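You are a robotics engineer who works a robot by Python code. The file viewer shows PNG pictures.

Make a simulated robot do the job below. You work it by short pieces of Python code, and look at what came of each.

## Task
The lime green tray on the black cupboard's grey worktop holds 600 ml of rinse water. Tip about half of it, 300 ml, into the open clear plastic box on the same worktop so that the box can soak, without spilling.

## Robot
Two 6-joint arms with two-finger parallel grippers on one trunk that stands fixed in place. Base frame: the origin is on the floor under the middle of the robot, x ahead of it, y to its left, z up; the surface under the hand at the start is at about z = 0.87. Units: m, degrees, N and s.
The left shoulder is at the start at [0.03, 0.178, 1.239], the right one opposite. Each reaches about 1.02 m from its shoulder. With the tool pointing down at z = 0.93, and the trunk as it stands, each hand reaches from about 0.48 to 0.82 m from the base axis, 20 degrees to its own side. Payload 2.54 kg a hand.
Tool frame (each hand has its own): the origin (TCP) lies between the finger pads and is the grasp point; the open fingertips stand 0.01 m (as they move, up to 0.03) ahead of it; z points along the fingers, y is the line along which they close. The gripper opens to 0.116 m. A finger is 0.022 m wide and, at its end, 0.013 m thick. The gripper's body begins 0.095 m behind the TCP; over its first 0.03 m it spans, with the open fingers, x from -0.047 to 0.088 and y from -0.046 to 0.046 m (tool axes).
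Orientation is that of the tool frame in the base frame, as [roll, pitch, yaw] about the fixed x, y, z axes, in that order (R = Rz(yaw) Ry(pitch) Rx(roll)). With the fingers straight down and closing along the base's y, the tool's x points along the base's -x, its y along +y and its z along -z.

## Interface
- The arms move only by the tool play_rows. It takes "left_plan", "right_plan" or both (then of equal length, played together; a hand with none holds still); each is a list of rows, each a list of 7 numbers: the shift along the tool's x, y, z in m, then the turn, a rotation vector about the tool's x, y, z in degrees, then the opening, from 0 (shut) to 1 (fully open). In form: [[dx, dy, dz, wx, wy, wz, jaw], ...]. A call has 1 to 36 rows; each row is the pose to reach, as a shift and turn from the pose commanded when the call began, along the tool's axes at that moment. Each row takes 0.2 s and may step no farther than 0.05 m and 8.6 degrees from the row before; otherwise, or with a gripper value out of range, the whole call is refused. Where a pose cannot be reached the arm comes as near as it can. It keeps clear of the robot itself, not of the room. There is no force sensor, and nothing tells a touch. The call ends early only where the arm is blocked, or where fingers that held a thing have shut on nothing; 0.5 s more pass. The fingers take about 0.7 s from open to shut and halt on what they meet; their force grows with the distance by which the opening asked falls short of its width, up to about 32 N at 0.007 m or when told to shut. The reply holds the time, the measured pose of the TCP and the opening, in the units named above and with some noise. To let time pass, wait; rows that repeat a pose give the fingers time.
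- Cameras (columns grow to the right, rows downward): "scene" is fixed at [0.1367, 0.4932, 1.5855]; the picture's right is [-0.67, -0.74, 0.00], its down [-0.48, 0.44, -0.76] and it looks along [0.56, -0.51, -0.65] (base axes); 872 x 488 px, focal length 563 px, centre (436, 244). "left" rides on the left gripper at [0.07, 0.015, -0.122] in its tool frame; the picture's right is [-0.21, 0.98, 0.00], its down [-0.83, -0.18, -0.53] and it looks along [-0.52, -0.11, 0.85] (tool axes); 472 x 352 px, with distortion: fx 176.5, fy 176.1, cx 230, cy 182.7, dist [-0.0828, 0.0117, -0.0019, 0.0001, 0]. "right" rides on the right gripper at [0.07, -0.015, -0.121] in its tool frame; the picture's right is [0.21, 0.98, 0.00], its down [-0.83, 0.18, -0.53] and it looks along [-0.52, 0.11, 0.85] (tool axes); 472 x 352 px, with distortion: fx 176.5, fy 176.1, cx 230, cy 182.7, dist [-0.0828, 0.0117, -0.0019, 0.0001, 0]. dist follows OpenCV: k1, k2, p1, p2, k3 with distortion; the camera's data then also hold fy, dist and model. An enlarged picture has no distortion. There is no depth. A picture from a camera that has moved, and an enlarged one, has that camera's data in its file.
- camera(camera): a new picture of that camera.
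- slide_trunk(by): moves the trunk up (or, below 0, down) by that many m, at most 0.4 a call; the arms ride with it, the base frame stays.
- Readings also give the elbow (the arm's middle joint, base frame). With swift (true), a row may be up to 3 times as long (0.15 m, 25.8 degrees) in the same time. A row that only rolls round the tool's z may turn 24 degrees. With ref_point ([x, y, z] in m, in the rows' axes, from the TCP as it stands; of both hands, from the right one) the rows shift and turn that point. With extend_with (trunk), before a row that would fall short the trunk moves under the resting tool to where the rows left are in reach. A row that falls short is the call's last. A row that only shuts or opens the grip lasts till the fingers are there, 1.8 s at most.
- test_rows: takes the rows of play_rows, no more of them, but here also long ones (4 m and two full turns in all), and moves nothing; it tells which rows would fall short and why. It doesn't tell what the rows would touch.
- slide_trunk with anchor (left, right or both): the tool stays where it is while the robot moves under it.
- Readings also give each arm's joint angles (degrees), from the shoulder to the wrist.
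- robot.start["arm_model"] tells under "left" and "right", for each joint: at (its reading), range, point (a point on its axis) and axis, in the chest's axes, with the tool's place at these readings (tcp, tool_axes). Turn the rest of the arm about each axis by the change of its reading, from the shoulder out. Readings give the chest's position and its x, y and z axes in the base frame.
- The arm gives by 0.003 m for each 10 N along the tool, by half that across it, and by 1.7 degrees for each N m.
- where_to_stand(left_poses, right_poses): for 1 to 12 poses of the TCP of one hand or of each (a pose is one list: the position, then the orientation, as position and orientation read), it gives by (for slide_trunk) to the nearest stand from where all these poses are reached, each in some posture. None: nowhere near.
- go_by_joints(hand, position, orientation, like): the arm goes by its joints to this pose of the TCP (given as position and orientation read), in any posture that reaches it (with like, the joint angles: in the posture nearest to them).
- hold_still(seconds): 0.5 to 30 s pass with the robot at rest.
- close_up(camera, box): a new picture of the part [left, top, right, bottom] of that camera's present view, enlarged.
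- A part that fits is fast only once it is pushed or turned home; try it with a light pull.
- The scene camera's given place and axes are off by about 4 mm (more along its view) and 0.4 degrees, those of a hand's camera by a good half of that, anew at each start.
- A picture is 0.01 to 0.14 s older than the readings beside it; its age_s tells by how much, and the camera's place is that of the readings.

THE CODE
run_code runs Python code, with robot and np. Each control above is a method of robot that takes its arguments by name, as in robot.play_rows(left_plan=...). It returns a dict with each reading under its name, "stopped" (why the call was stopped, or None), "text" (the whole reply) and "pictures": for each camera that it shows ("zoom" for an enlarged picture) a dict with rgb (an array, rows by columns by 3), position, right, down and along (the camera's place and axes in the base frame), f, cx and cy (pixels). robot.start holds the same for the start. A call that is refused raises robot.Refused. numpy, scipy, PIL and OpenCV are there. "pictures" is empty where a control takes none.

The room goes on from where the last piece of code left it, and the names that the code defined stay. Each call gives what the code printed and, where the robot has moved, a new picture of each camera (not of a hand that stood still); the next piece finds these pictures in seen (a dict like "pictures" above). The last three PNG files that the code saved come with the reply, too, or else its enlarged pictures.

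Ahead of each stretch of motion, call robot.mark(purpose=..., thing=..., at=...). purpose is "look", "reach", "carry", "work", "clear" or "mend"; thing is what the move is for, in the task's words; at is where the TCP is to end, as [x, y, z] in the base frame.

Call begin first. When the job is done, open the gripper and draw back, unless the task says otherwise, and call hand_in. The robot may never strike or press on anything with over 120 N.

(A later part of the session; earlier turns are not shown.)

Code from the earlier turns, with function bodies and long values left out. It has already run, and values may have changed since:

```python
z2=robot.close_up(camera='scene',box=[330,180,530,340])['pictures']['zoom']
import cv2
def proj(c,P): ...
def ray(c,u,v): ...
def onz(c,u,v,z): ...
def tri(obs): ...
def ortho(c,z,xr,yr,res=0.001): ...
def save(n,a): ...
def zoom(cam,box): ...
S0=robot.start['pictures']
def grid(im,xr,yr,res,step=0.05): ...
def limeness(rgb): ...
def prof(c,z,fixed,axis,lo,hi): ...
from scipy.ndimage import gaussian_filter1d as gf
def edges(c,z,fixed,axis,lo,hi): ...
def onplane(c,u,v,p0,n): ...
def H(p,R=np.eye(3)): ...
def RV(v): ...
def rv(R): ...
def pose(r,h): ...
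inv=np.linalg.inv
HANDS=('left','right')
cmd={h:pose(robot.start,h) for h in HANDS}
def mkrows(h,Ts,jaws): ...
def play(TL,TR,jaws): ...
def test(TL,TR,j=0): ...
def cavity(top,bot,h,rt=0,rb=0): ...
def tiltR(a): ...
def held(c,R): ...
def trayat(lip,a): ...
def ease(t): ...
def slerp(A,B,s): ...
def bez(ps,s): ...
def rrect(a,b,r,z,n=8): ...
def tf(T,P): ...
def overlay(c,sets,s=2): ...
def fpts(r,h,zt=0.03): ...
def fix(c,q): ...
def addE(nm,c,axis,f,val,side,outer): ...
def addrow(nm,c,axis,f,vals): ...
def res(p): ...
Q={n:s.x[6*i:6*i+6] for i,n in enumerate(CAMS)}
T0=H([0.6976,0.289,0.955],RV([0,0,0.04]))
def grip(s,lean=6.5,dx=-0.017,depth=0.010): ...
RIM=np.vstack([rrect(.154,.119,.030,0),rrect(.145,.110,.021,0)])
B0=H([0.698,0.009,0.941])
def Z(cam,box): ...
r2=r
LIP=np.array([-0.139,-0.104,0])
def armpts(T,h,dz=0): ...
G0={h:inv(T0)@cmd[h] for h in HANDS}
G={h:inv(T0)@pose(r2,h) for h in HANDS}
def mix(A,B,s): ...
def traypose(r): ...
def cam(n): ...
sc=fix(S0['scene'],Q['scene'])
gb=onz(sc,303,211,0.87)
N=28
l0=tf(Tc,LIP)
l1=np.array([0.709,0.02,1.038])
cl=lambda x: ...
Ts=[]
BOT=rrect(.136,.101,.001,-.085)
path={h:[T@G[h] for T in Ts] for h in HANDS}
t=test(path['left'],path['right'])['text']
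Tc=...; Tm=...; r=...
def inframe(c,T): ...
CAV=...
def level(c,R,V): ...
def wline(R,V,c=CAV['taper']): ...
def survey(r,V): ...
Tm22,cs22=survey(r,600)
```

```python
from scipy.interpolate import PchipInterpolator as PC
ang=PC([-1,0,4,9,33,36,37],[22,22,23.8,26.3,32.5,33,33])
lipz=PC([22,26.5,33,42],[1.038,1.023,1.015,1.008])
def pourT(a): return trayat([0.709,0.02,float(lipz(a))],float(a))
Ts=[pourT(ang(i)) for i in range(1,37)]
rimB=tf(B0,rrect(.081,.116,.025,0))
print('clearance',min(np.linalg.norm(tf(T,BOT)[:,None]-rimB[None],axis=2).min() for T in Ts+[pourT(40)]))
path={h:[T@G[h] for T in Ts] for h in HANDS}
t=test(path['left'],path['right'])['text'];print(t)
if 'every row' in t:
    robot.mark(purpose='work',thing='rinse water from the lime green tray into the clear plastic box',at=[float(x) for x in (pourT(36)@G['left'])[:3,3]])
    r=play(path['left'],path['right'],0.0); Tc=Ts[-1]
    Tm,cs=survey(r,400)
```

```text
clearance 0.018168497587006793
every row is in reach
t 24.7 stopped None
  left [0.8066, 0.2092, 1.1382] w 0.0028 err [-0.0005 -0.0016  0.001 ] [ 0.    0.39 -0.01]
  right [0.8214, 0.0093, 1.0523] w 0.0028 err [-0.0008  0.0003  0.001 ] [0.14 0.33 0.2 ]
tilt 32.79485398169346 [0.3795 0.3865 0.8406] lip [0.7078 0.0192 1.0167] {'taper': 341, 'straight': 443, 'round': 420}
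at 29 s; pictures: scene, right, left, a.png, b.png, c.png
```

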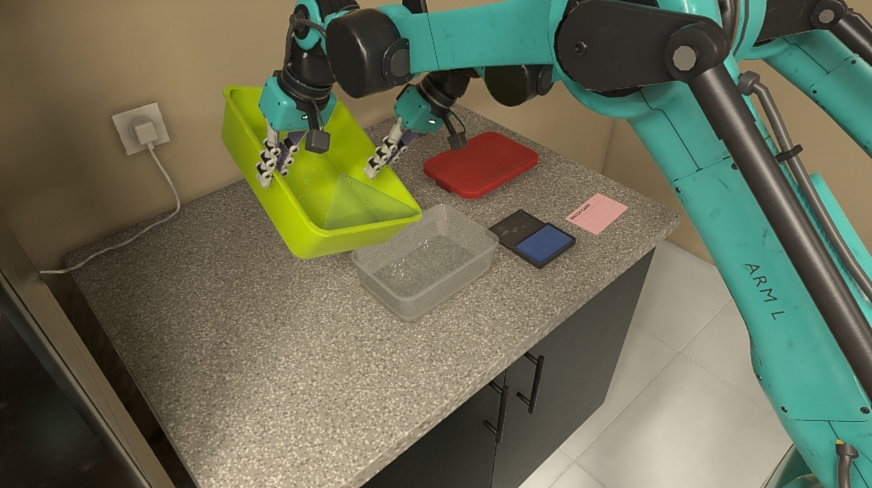

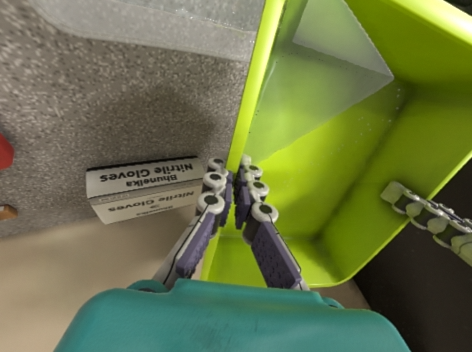

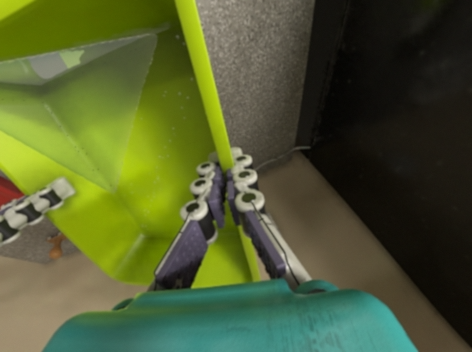

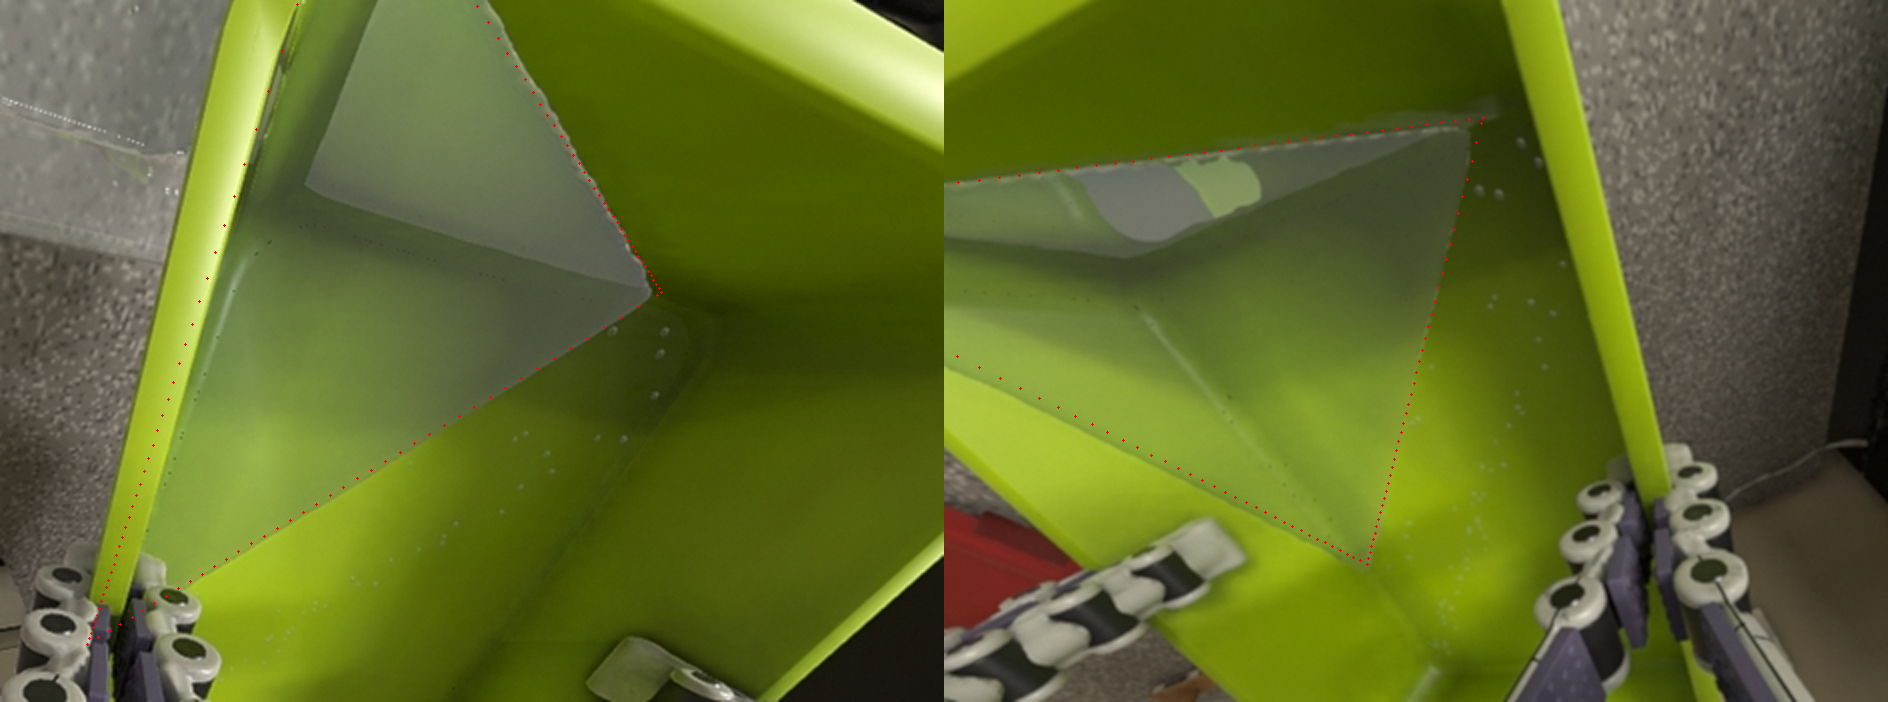

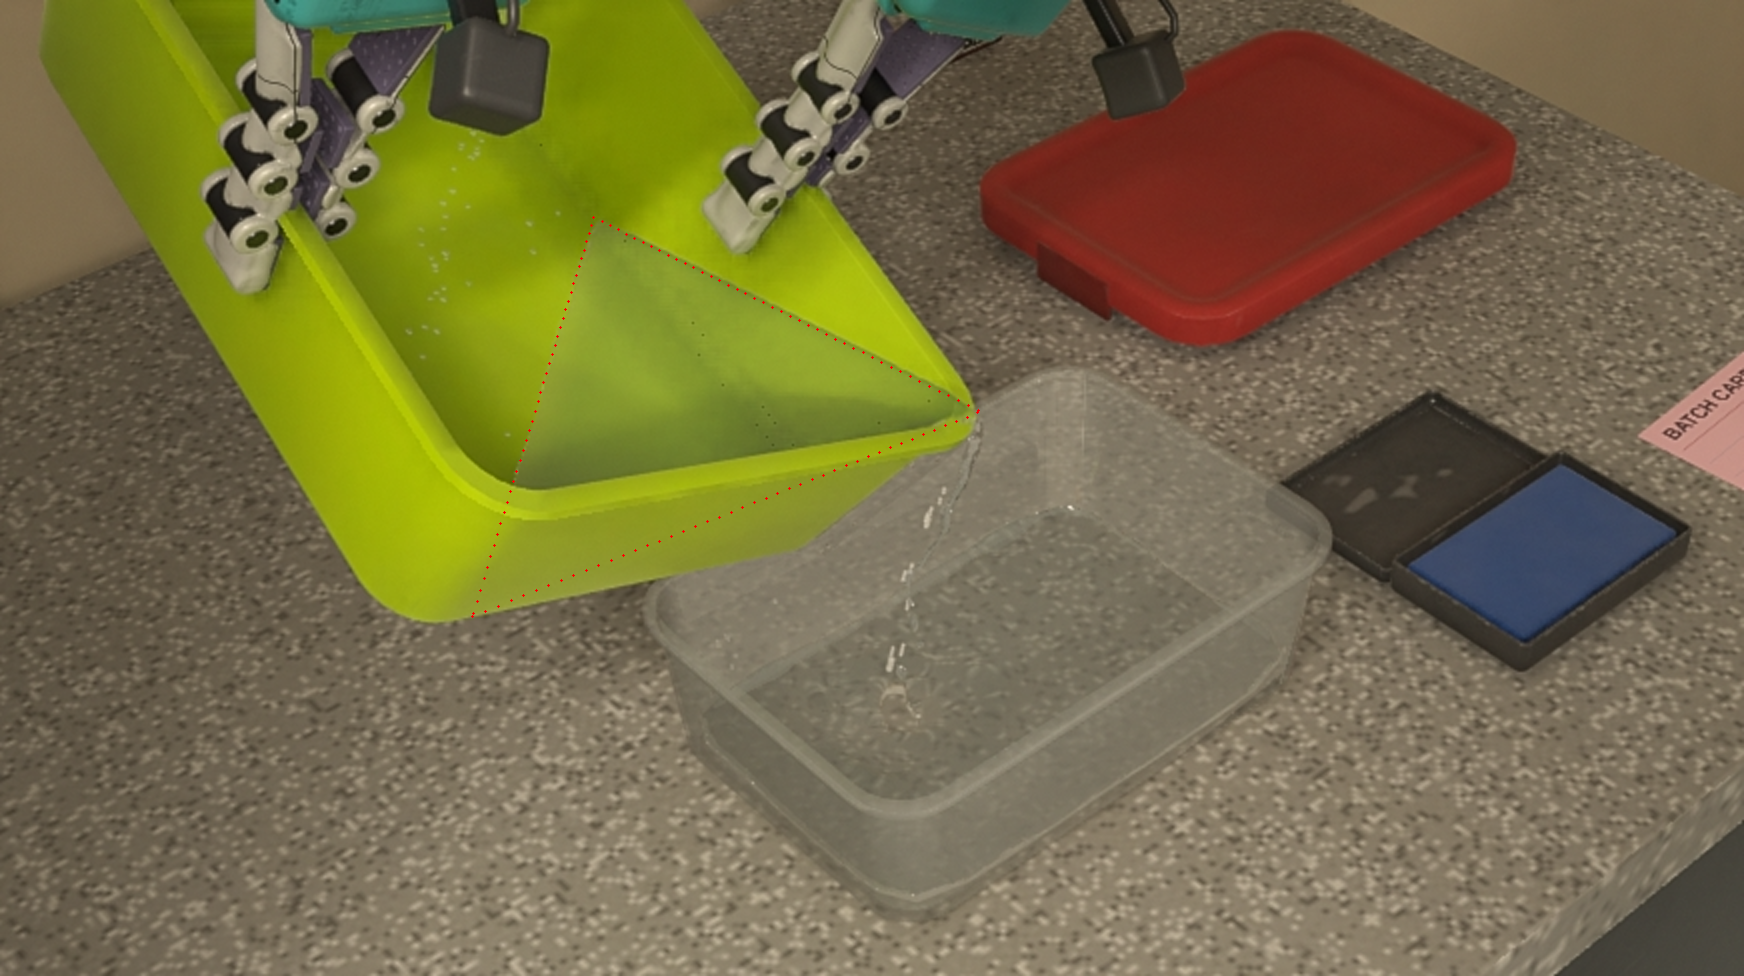

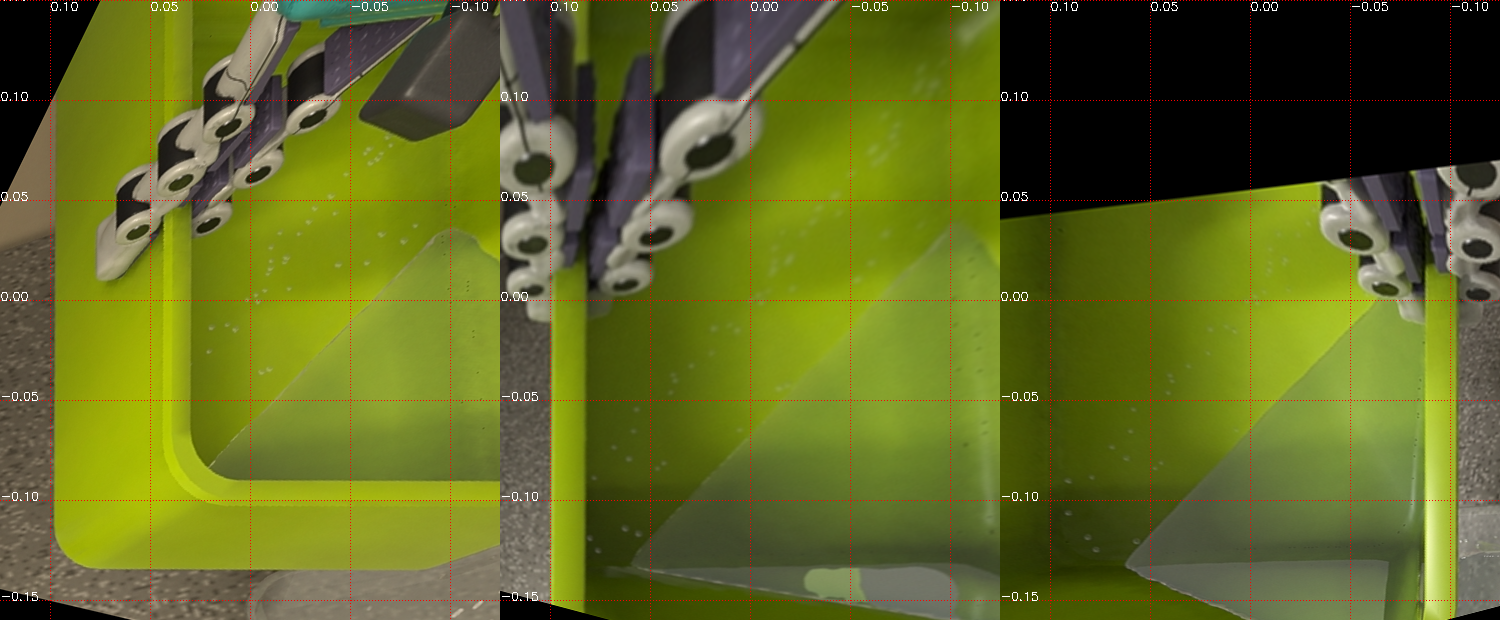

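```python
r33=r; cs33a=cs
Tm33,cs33=survey(r,400)
def floorline(c,Tm,ys,guess):
    ci=inframe(c,Tm);out=[]
    for y in ys:
        t=np.arange(-0.02,0.02,0.0002);acc=0
        for dy in np.linspace(-.005,.005,21):
            P=np.stack([guess-1.06*(y+dy)+t,np.full(len(t),y+dy),np.full(len(t),-.082)],1);uv=proj(ci,P).astype(np.float32)
            p=cv2.remap(c['rgb'].astype(np.float32),uv[None,:,0],uv[None,:,1],cv2.INTER_LINEAR)[0];acc=acc+p[:,2]
        g=gf(acc,4,order=1);out.append(guess-1.06*y+t[np.argmin(g)])
    return np.polyfit(ys,out,1)
for nm,cs_,T_,g in (('22',cs22,Tm22,-.011),('33a',cs33a,Tm33,-.066),('33',cs33,Tm33,-.068)):
    print(nm,{k:floorline(cs_[k],T_,ys,g) for k,ys in (('scene',np.arange(-.08,.001,.01)),('left',np.arange(-.08,.041,.01)),('right',np.arange(-.02,.041,.01)))})
zk=Z('scene',[365,275,455,330]); zm=Z('scene',[410,200,505,275])
save('a',cv2.resize(zk['rgb'],None,fx=2,fy=2,interpolation=cv2.INTER_CUBIC))
```

```text
tilt 32.79485398169346 [0.3795 0.3865 0.8406] lip [0.7078 0.0192 1.0167] {'taper': 341, 'straight': 443, 'round': 420}
22 {'scene': array([-1.0453, -0.012 ]), 'left': array([-1.0458, -0.0159]), 'right': array([-1.0593, -0.0116])}
33a {'scene': array([-1.011 , -0.0608]), 'left': array([-1.053 , -0.0659]), 'right': array([-1.0793, -0.0634])}
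33 {'scene': array([-1.0267, -0.0718]), 'left': array([-1.0276, -0.0745]), 'right': array([-1.0321, -0.0718])}
at 39 s; pictures: b.png, c.png, a.png
```

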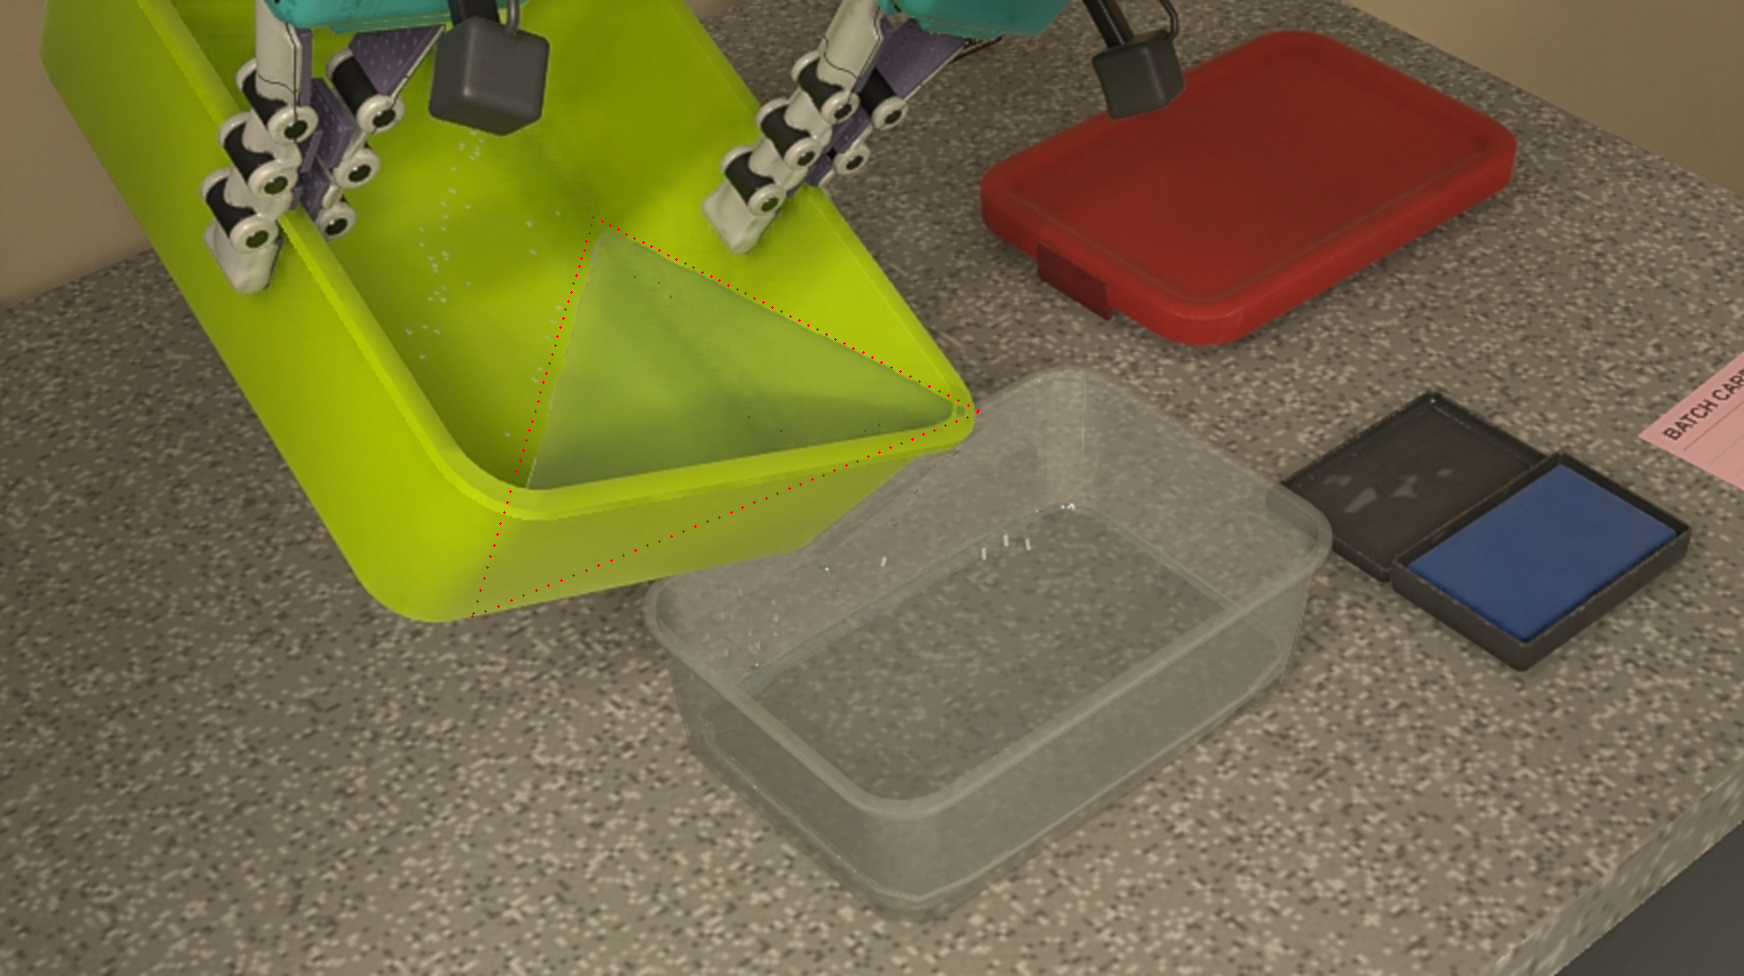

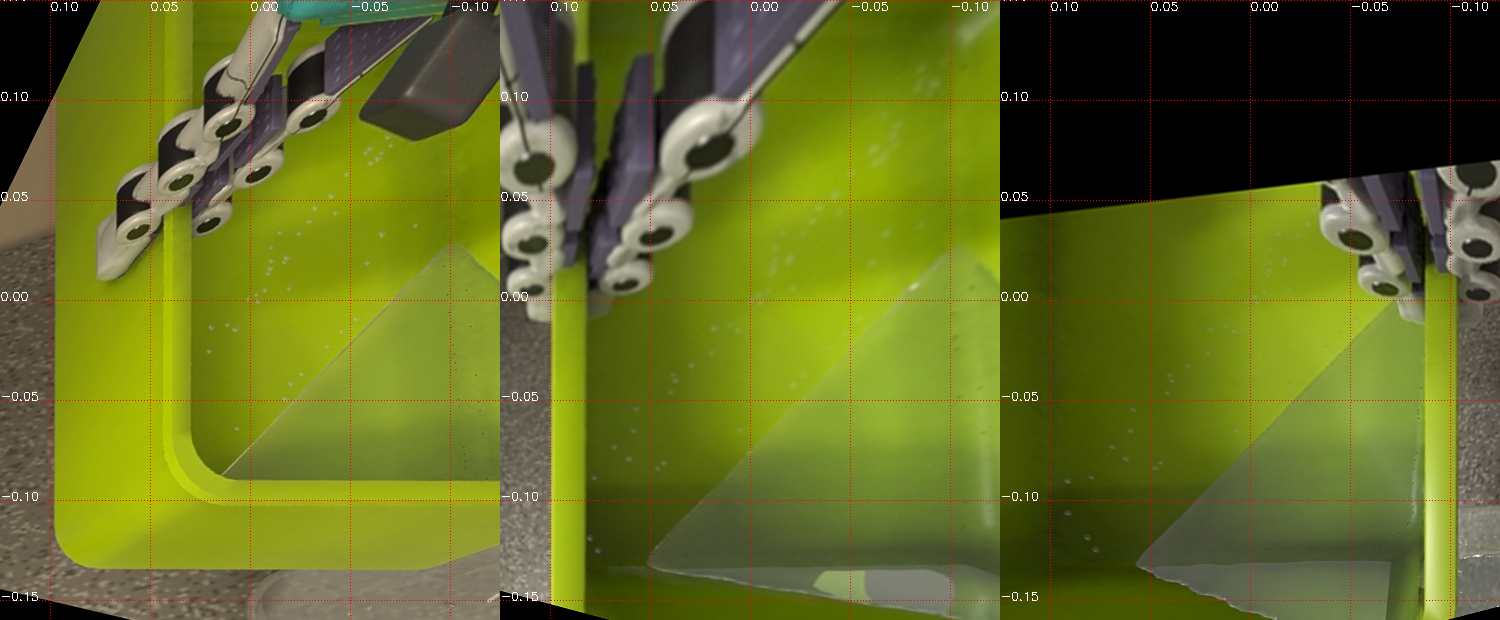

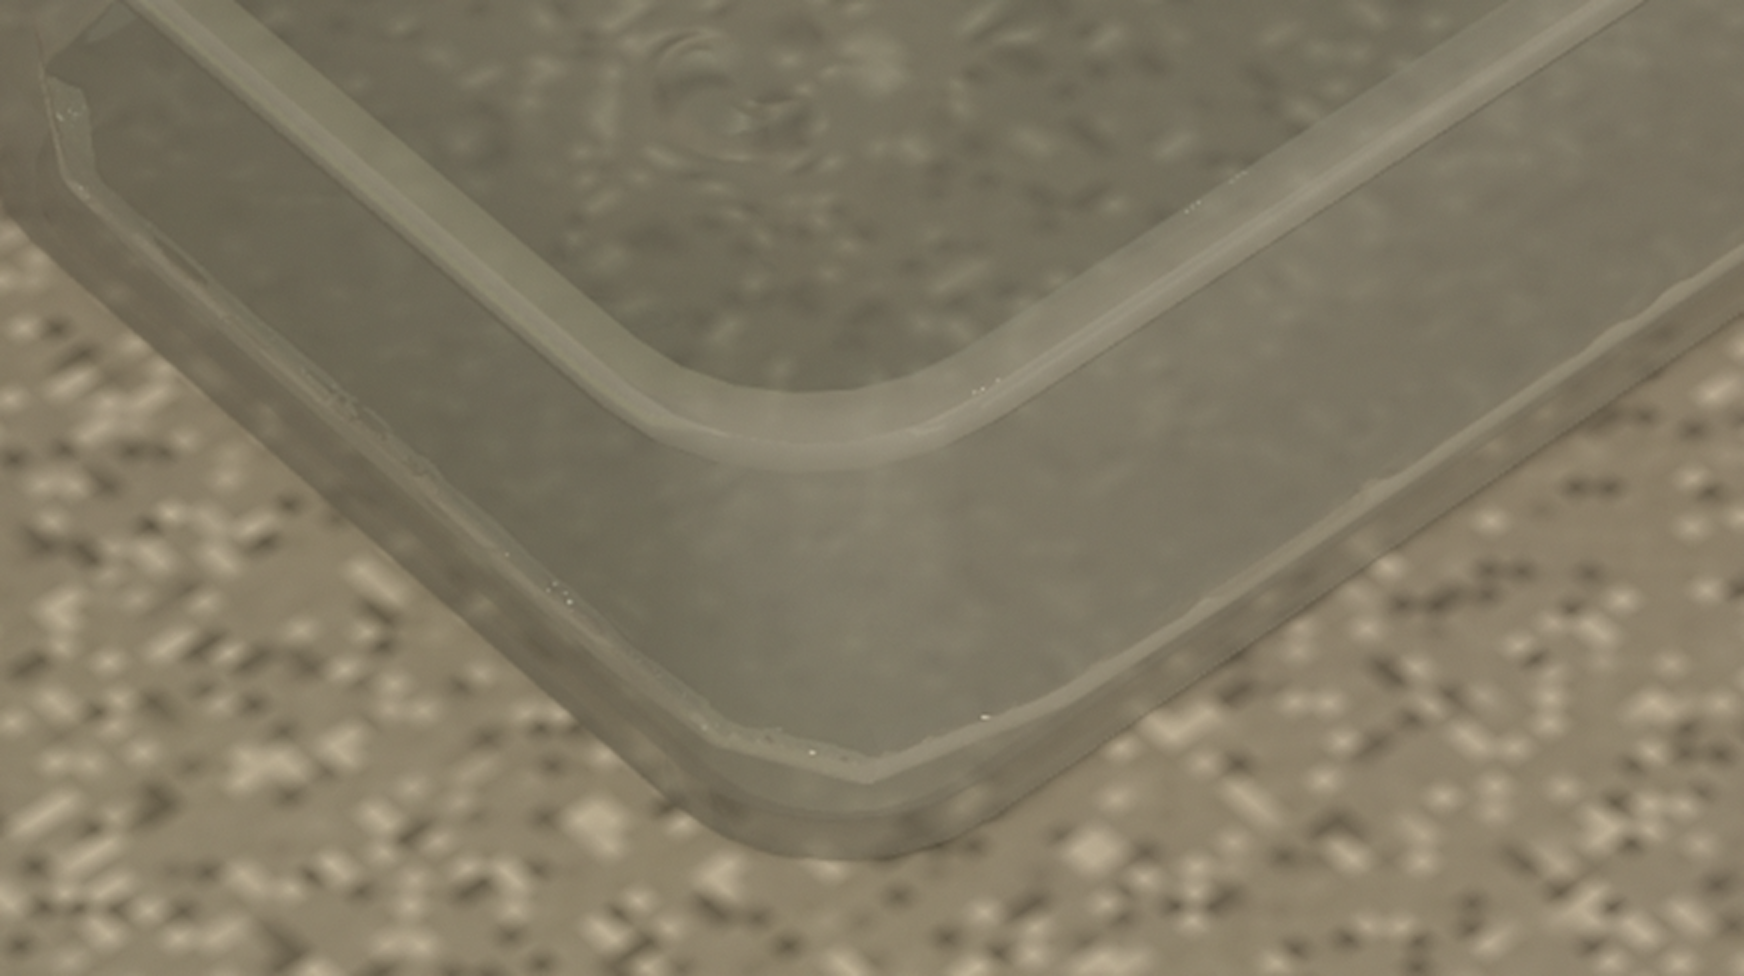

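```python
cs33b={'scene':Z('scene',[270,125,440,270]),'left':Z('left',[0,0,230,240]),'right':Z('right',[230,0,440,200])}
YS=(('scene',np.arange(-.08,.001,.01)),('left',np.arange(-.08,.031,.01)),('right',np.arange(-.03,.031,.01)))
def vol(line,up,d=0,c=CAV['taper']):
    m,b=line; n=np.array([1,-m]);k=np.hypot(up[0],up[1])/np.linalg.norm(n)
    u=np.array([k,-m*k,up[2]]);return c['w'][c['P']@u<np.array([b+d,0,-.082])@u].sum()
L22={k:floorline(cs22[k],Tm22,ys,-.012) for k,ys in YS}
def vols(cs,Tm,g):
    for k,ys in YS:
        l=floorline(cs[k],Tm,ys,g);v0=vol(L22[k],Tm22[2,:3]);d=0.01*(600-v0)/(vol(L22[k],Tm22[2,:3],0.01)-v0);v=vol(l,Tm[2,:3])
        print(k,l,'v22 %.0f raw %.0f scaled %.0f offset %.0f'%(v0,v,v*600/v0,vol(l,Tm[2,:3],d)))
vols(cs33,Tm33,-.073);vols(cs33b,Tm33,-.074)
for a,b in (((1400,545),(1400,482)),((400,568),(400,470))):
    P=onz(zk,a[0]/2,a[1]/2,0.87);print(P,[ (z,onz(zk,b[0]/2,b[1]/2,z)) for z in (0.878,0.880,0.882)])
zn=Z('scene',[345,195,510,330]);xr,yr=(0.6,0.8),(-0.12,0.14)
save('a',np.hstack([grid(ortho(k,0.881,xr,yr,0.0003),xr,yr,0.0003) for k in (fix(z2,Q['scene']),zn)]))
```

```text
scene [-1.0267 -0.0718] v22 549 raw 366 scaled 399 offset 412
left [-1.0294 -0.0746] v22 520 raw 348 scaled 401 offset 423
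right [-1.0486 -0.0716] v22 549 raw 369 scaled 404 offset 417
scene [-1.0133 -0.0737] v22 549 raw 351 scaled 384 offset 397
left [-1.0136 -0.0758] v22 520 raw 338 scaled 390 offset 412
right [-1.0214 -0.0732] v22 549 raw 356 scaled 389 offset 402
[0.6277 0.0406 0.87  ] [(0.878, array([0.6283, 0.0401, 0.878 ])), (0.88, array([0.6269, 0.0413, 0.88  ])), (0.882, array([0.6255, 0.0426, 0.882 ]))]
[0.6911 0.1148 0.87  ] [(0.878, array([0.6951, 0.111 , 0.878 ])), (0.88, array([0.6935, 0.1121, 0.88  ])), (0.882, array([0.6919, 0.1132, 0.882 ]))]
at 45 s; pictures: a.png
```

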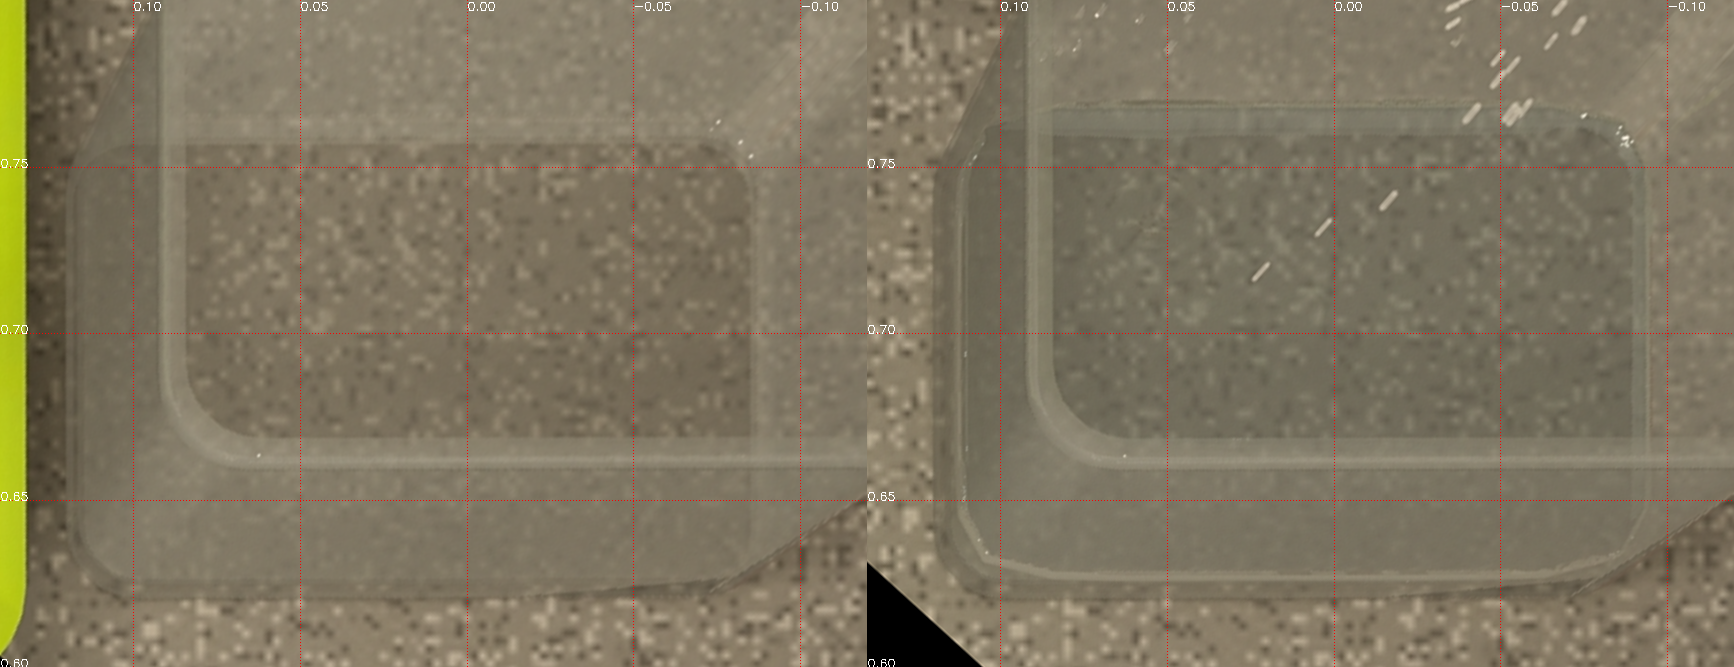

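```python
def playT(Ts,j=0.0): return play([T@G['left'] for T in Ts],[T@G['right'] for T in Ts],j)
back=[pourT(37-15*ease(i/14)) for i in range(1,15)]
R37=pourT(36.8)[:3,:3]; bs=np.arange(-0.115,-0.06,0.005); vs=[vol((-1.015,b),R37[2]) for b in bs]; print(np.c_[bs,vs].T)
r=playT([pourT(33+4*ease(i/12)) for i in range(1,13)])
Tm=traypose(r);print(Tm[2,:3]); g=-0.088
for it in range(30):
    o=robot.close_up(camera='scene',box=[270,125,440,270]);c=fix(o['pictures']['zoom'],Q['scene'])
    l=floorline(c,Tm,np.arange(-.08,-.019,.01),g); b=np.polyval(l,-.05)-1.015*.05; v=np.interp(b,bs,vs); g=b-0.002
    print(o.get('t'),l,round(v))
    if v<=281: break
r=playT(back);Tc=back[-1]
Tm,cs=survey(r,275)
```

```text
[[ -0.115   -0.11    -0.105   -0.1     -0.095   -0.09    -0.085   -0.08    -0.075   -0.07    -0.065   -0.06  ]
 [171.3677 193.7867 218.1186 244.3437 272.6118 302.9083 335.2455 369.5056 405.862  444.2336 484.6097 527.0355]]
t 51.4 stopped None
  left [0.7996, 0.2031, 1.1503] w 0.0028 err [-0.0011 -0.0014  0.0028] [-0.09  0.33  0.03]
  right [0.8178, 0.0073, 1.0553] w 0.0028 err [-0.0025  0.0003  0.0027] [0.23 0.25 0.24]
[0.4212 0.4269 0.8002]
None [-0.98   -0.0875] 307
None [-0.9736 -0.0888] 298
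None [-0.9757 -0.0899] 292
None [-1.0036 -0.0924] 285
None [-1.01   -0.0941] 277
t 58.7 stopped None
  left [0.8192, 0.2237, 1.1216] w 0.0028 err [-0.0017 -0.001   0.0026] [-0.08  0.13 -0.1 ]
  right [0.8242, 0.013, 1.0622] w 0.0028 err [-0.0019  0.0001  0.0024] [ 0.06  0.25 -0.09]
tilt 21.857625415446396 [0.2619 0.2646 0.9281] lip [0.7069 0.0197 1.041 ] {'taper': 960, 'straight': 1110, 'round': 1083}
at 59 s; pictures: scene, right, left, a.png, b.png, c.png
```

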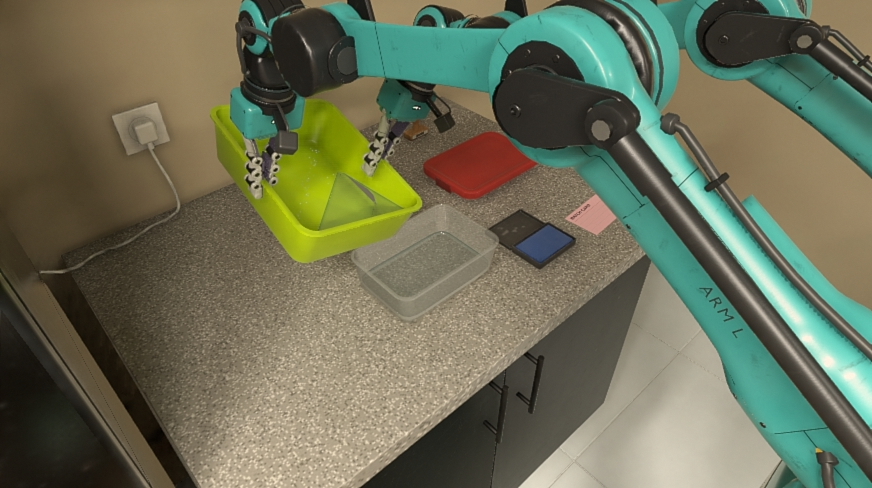

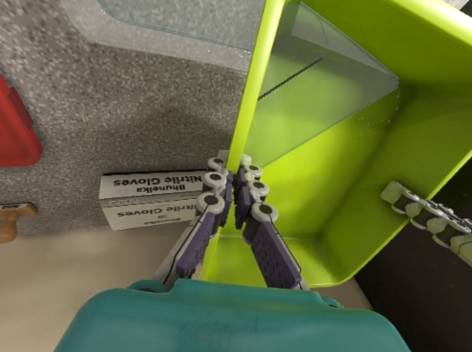

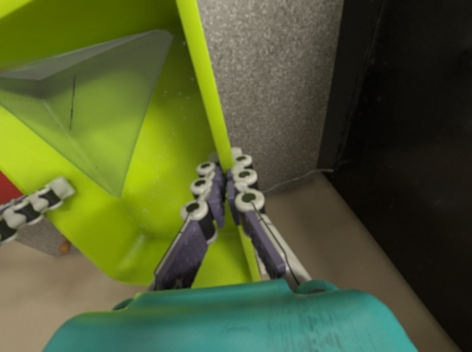

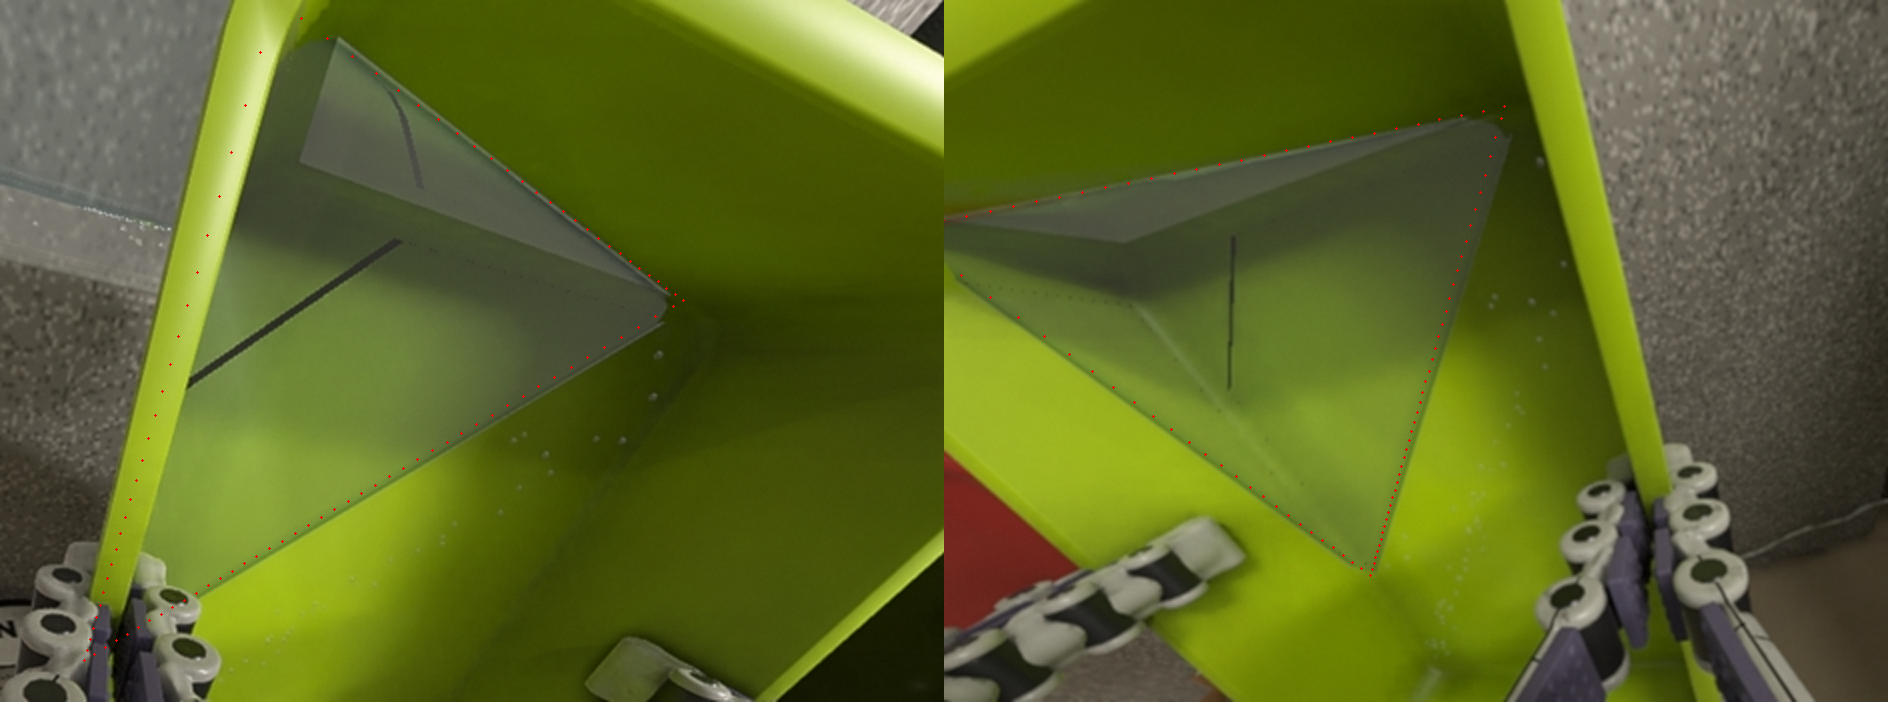

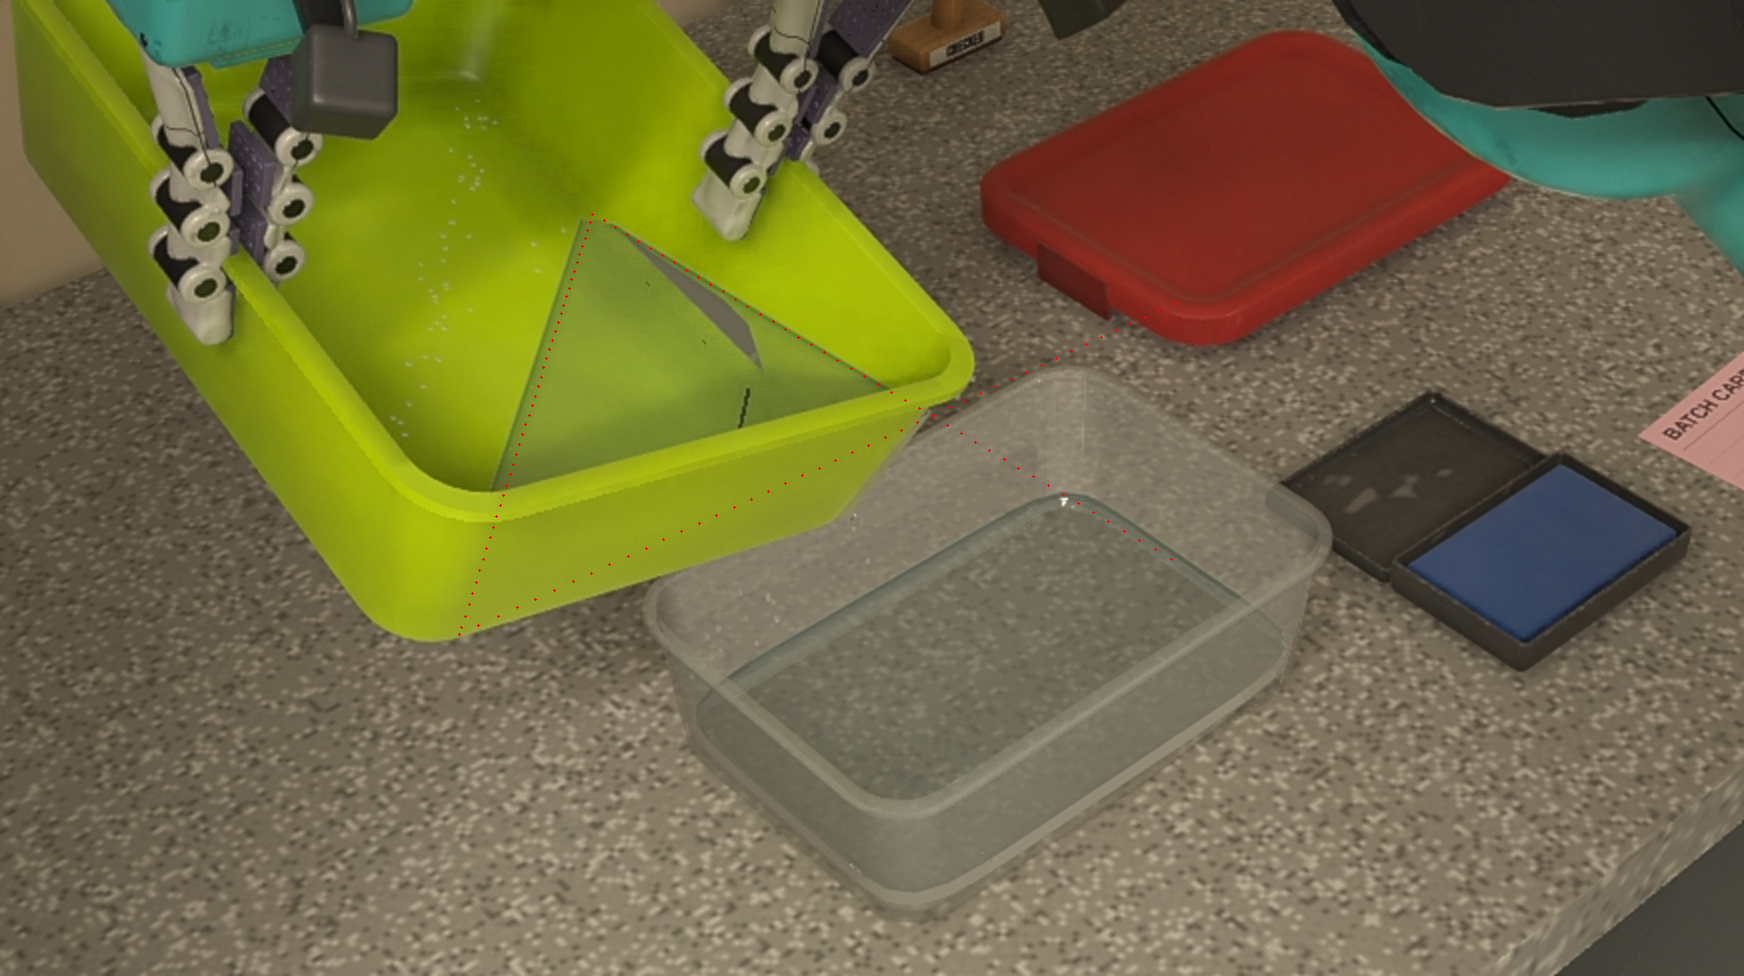

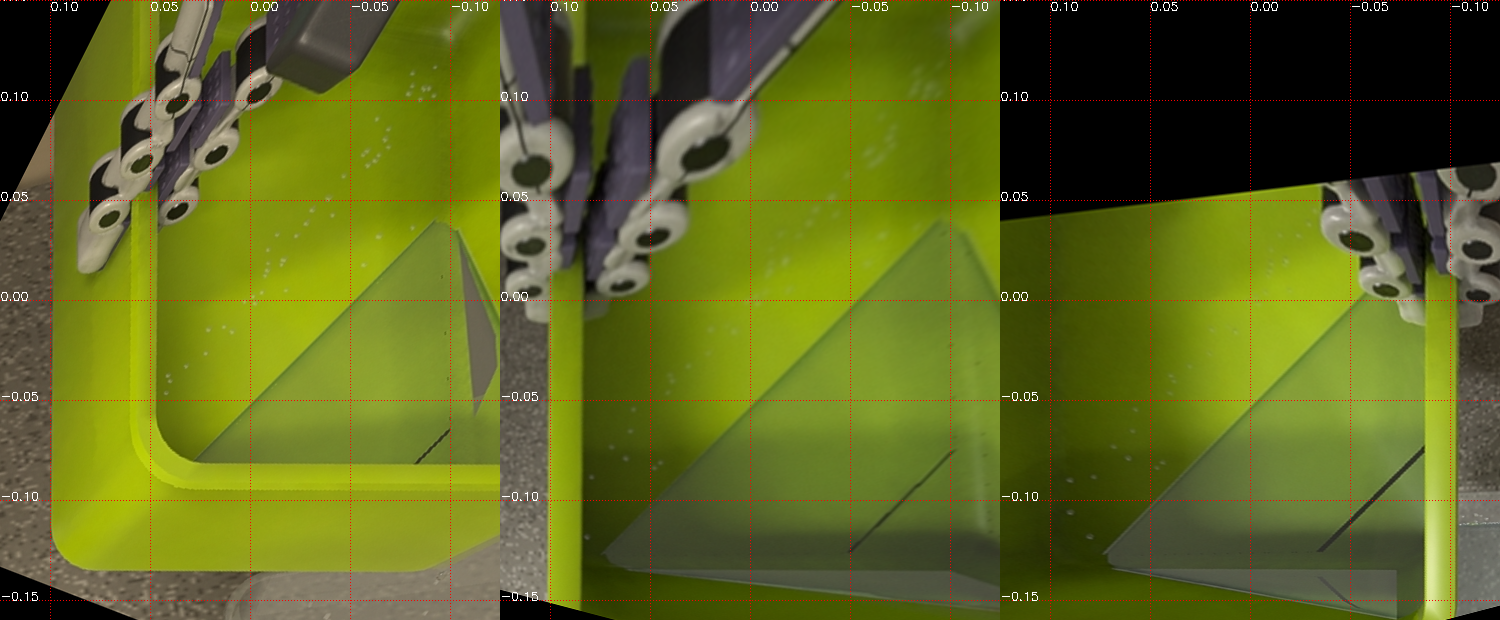

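```python
print([round(vol(floorline(cs[k],Tm,ys,-.054),Tm[2,:3])) for k,ys in YS])
zn2=Z('scene',[345,195,510,330]);xr,yr=(0.6,0.8),(-0.12,0.14)
save('a',np.hstack([grid(ortho(k,0.881,xr,yr,0.0003),xr,yr,0.0003) for k in (zn,zn2)]))
save('b',cv2.resize(Z('scene',[365,275,455,330])['rgb'],None,fx=2,fy=2,interpolation=cv2.INTER_CUBIC))
```

```text
[311, 307, 303]
at 59 s; pictures: a.png, b.png
```

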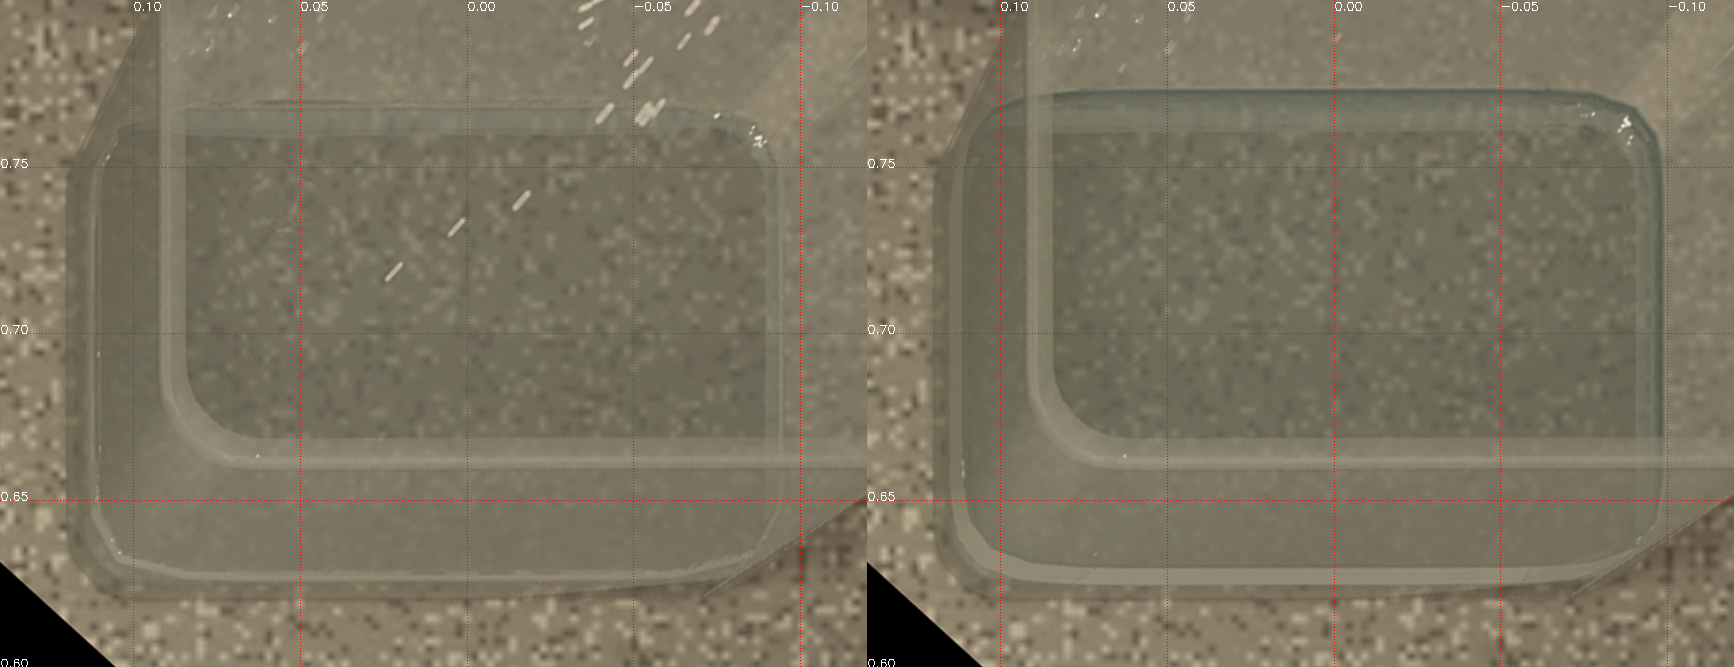

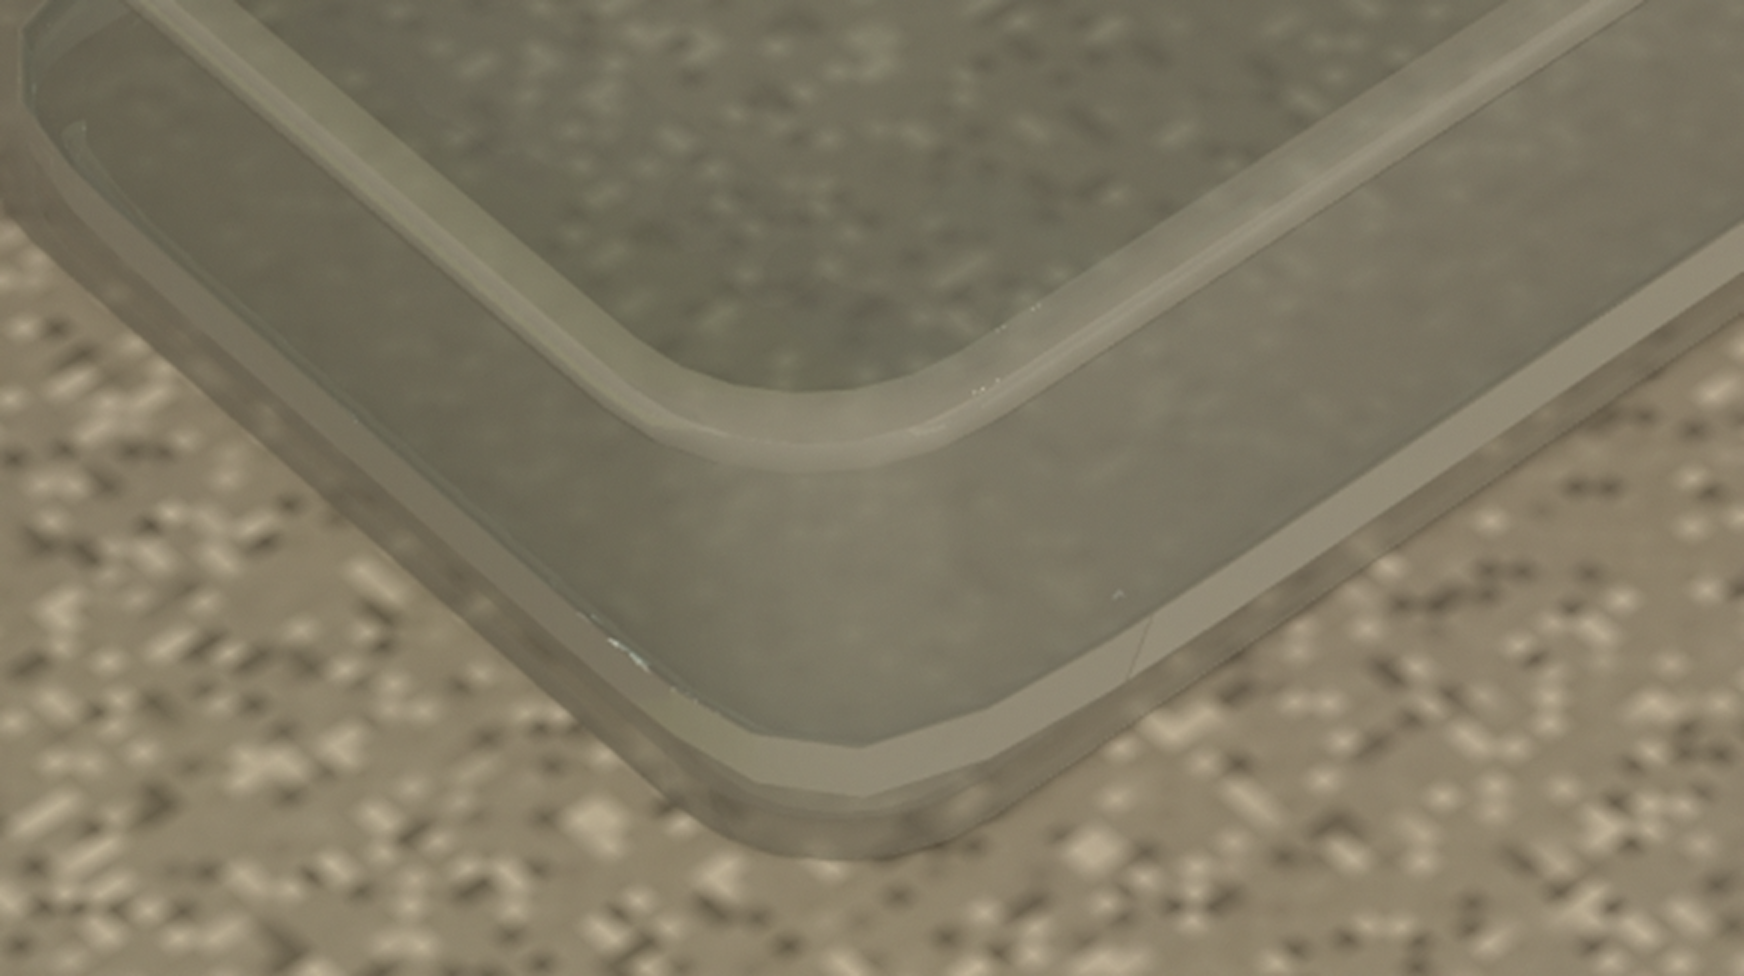

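```python
zz=zoom('scene',[330,180,530,340])
a=cv2.GaussianBlur(z2['rgb'].astype(np.float32),(0,0),1.2);b=cv2.GaussianBlur(zz['rgb'].astype(np.float32),(0,0),1.2)
ra=np.log((b+3)/(a+3));ra-=np.median(ra,axis=(0,1))
save('a',np.hstack([zz['rgb'],np.clip(128+500*ra,0,255).astype(np.uint8)]))
save('b',cv2.resize(zoom('right',[30,0,280,185])['rgb'],None,fx=2,fy=2,interpolation=cv2.INTER_CUBIC))
```

```text
at 59 s; pictures: a.png, b.png
```

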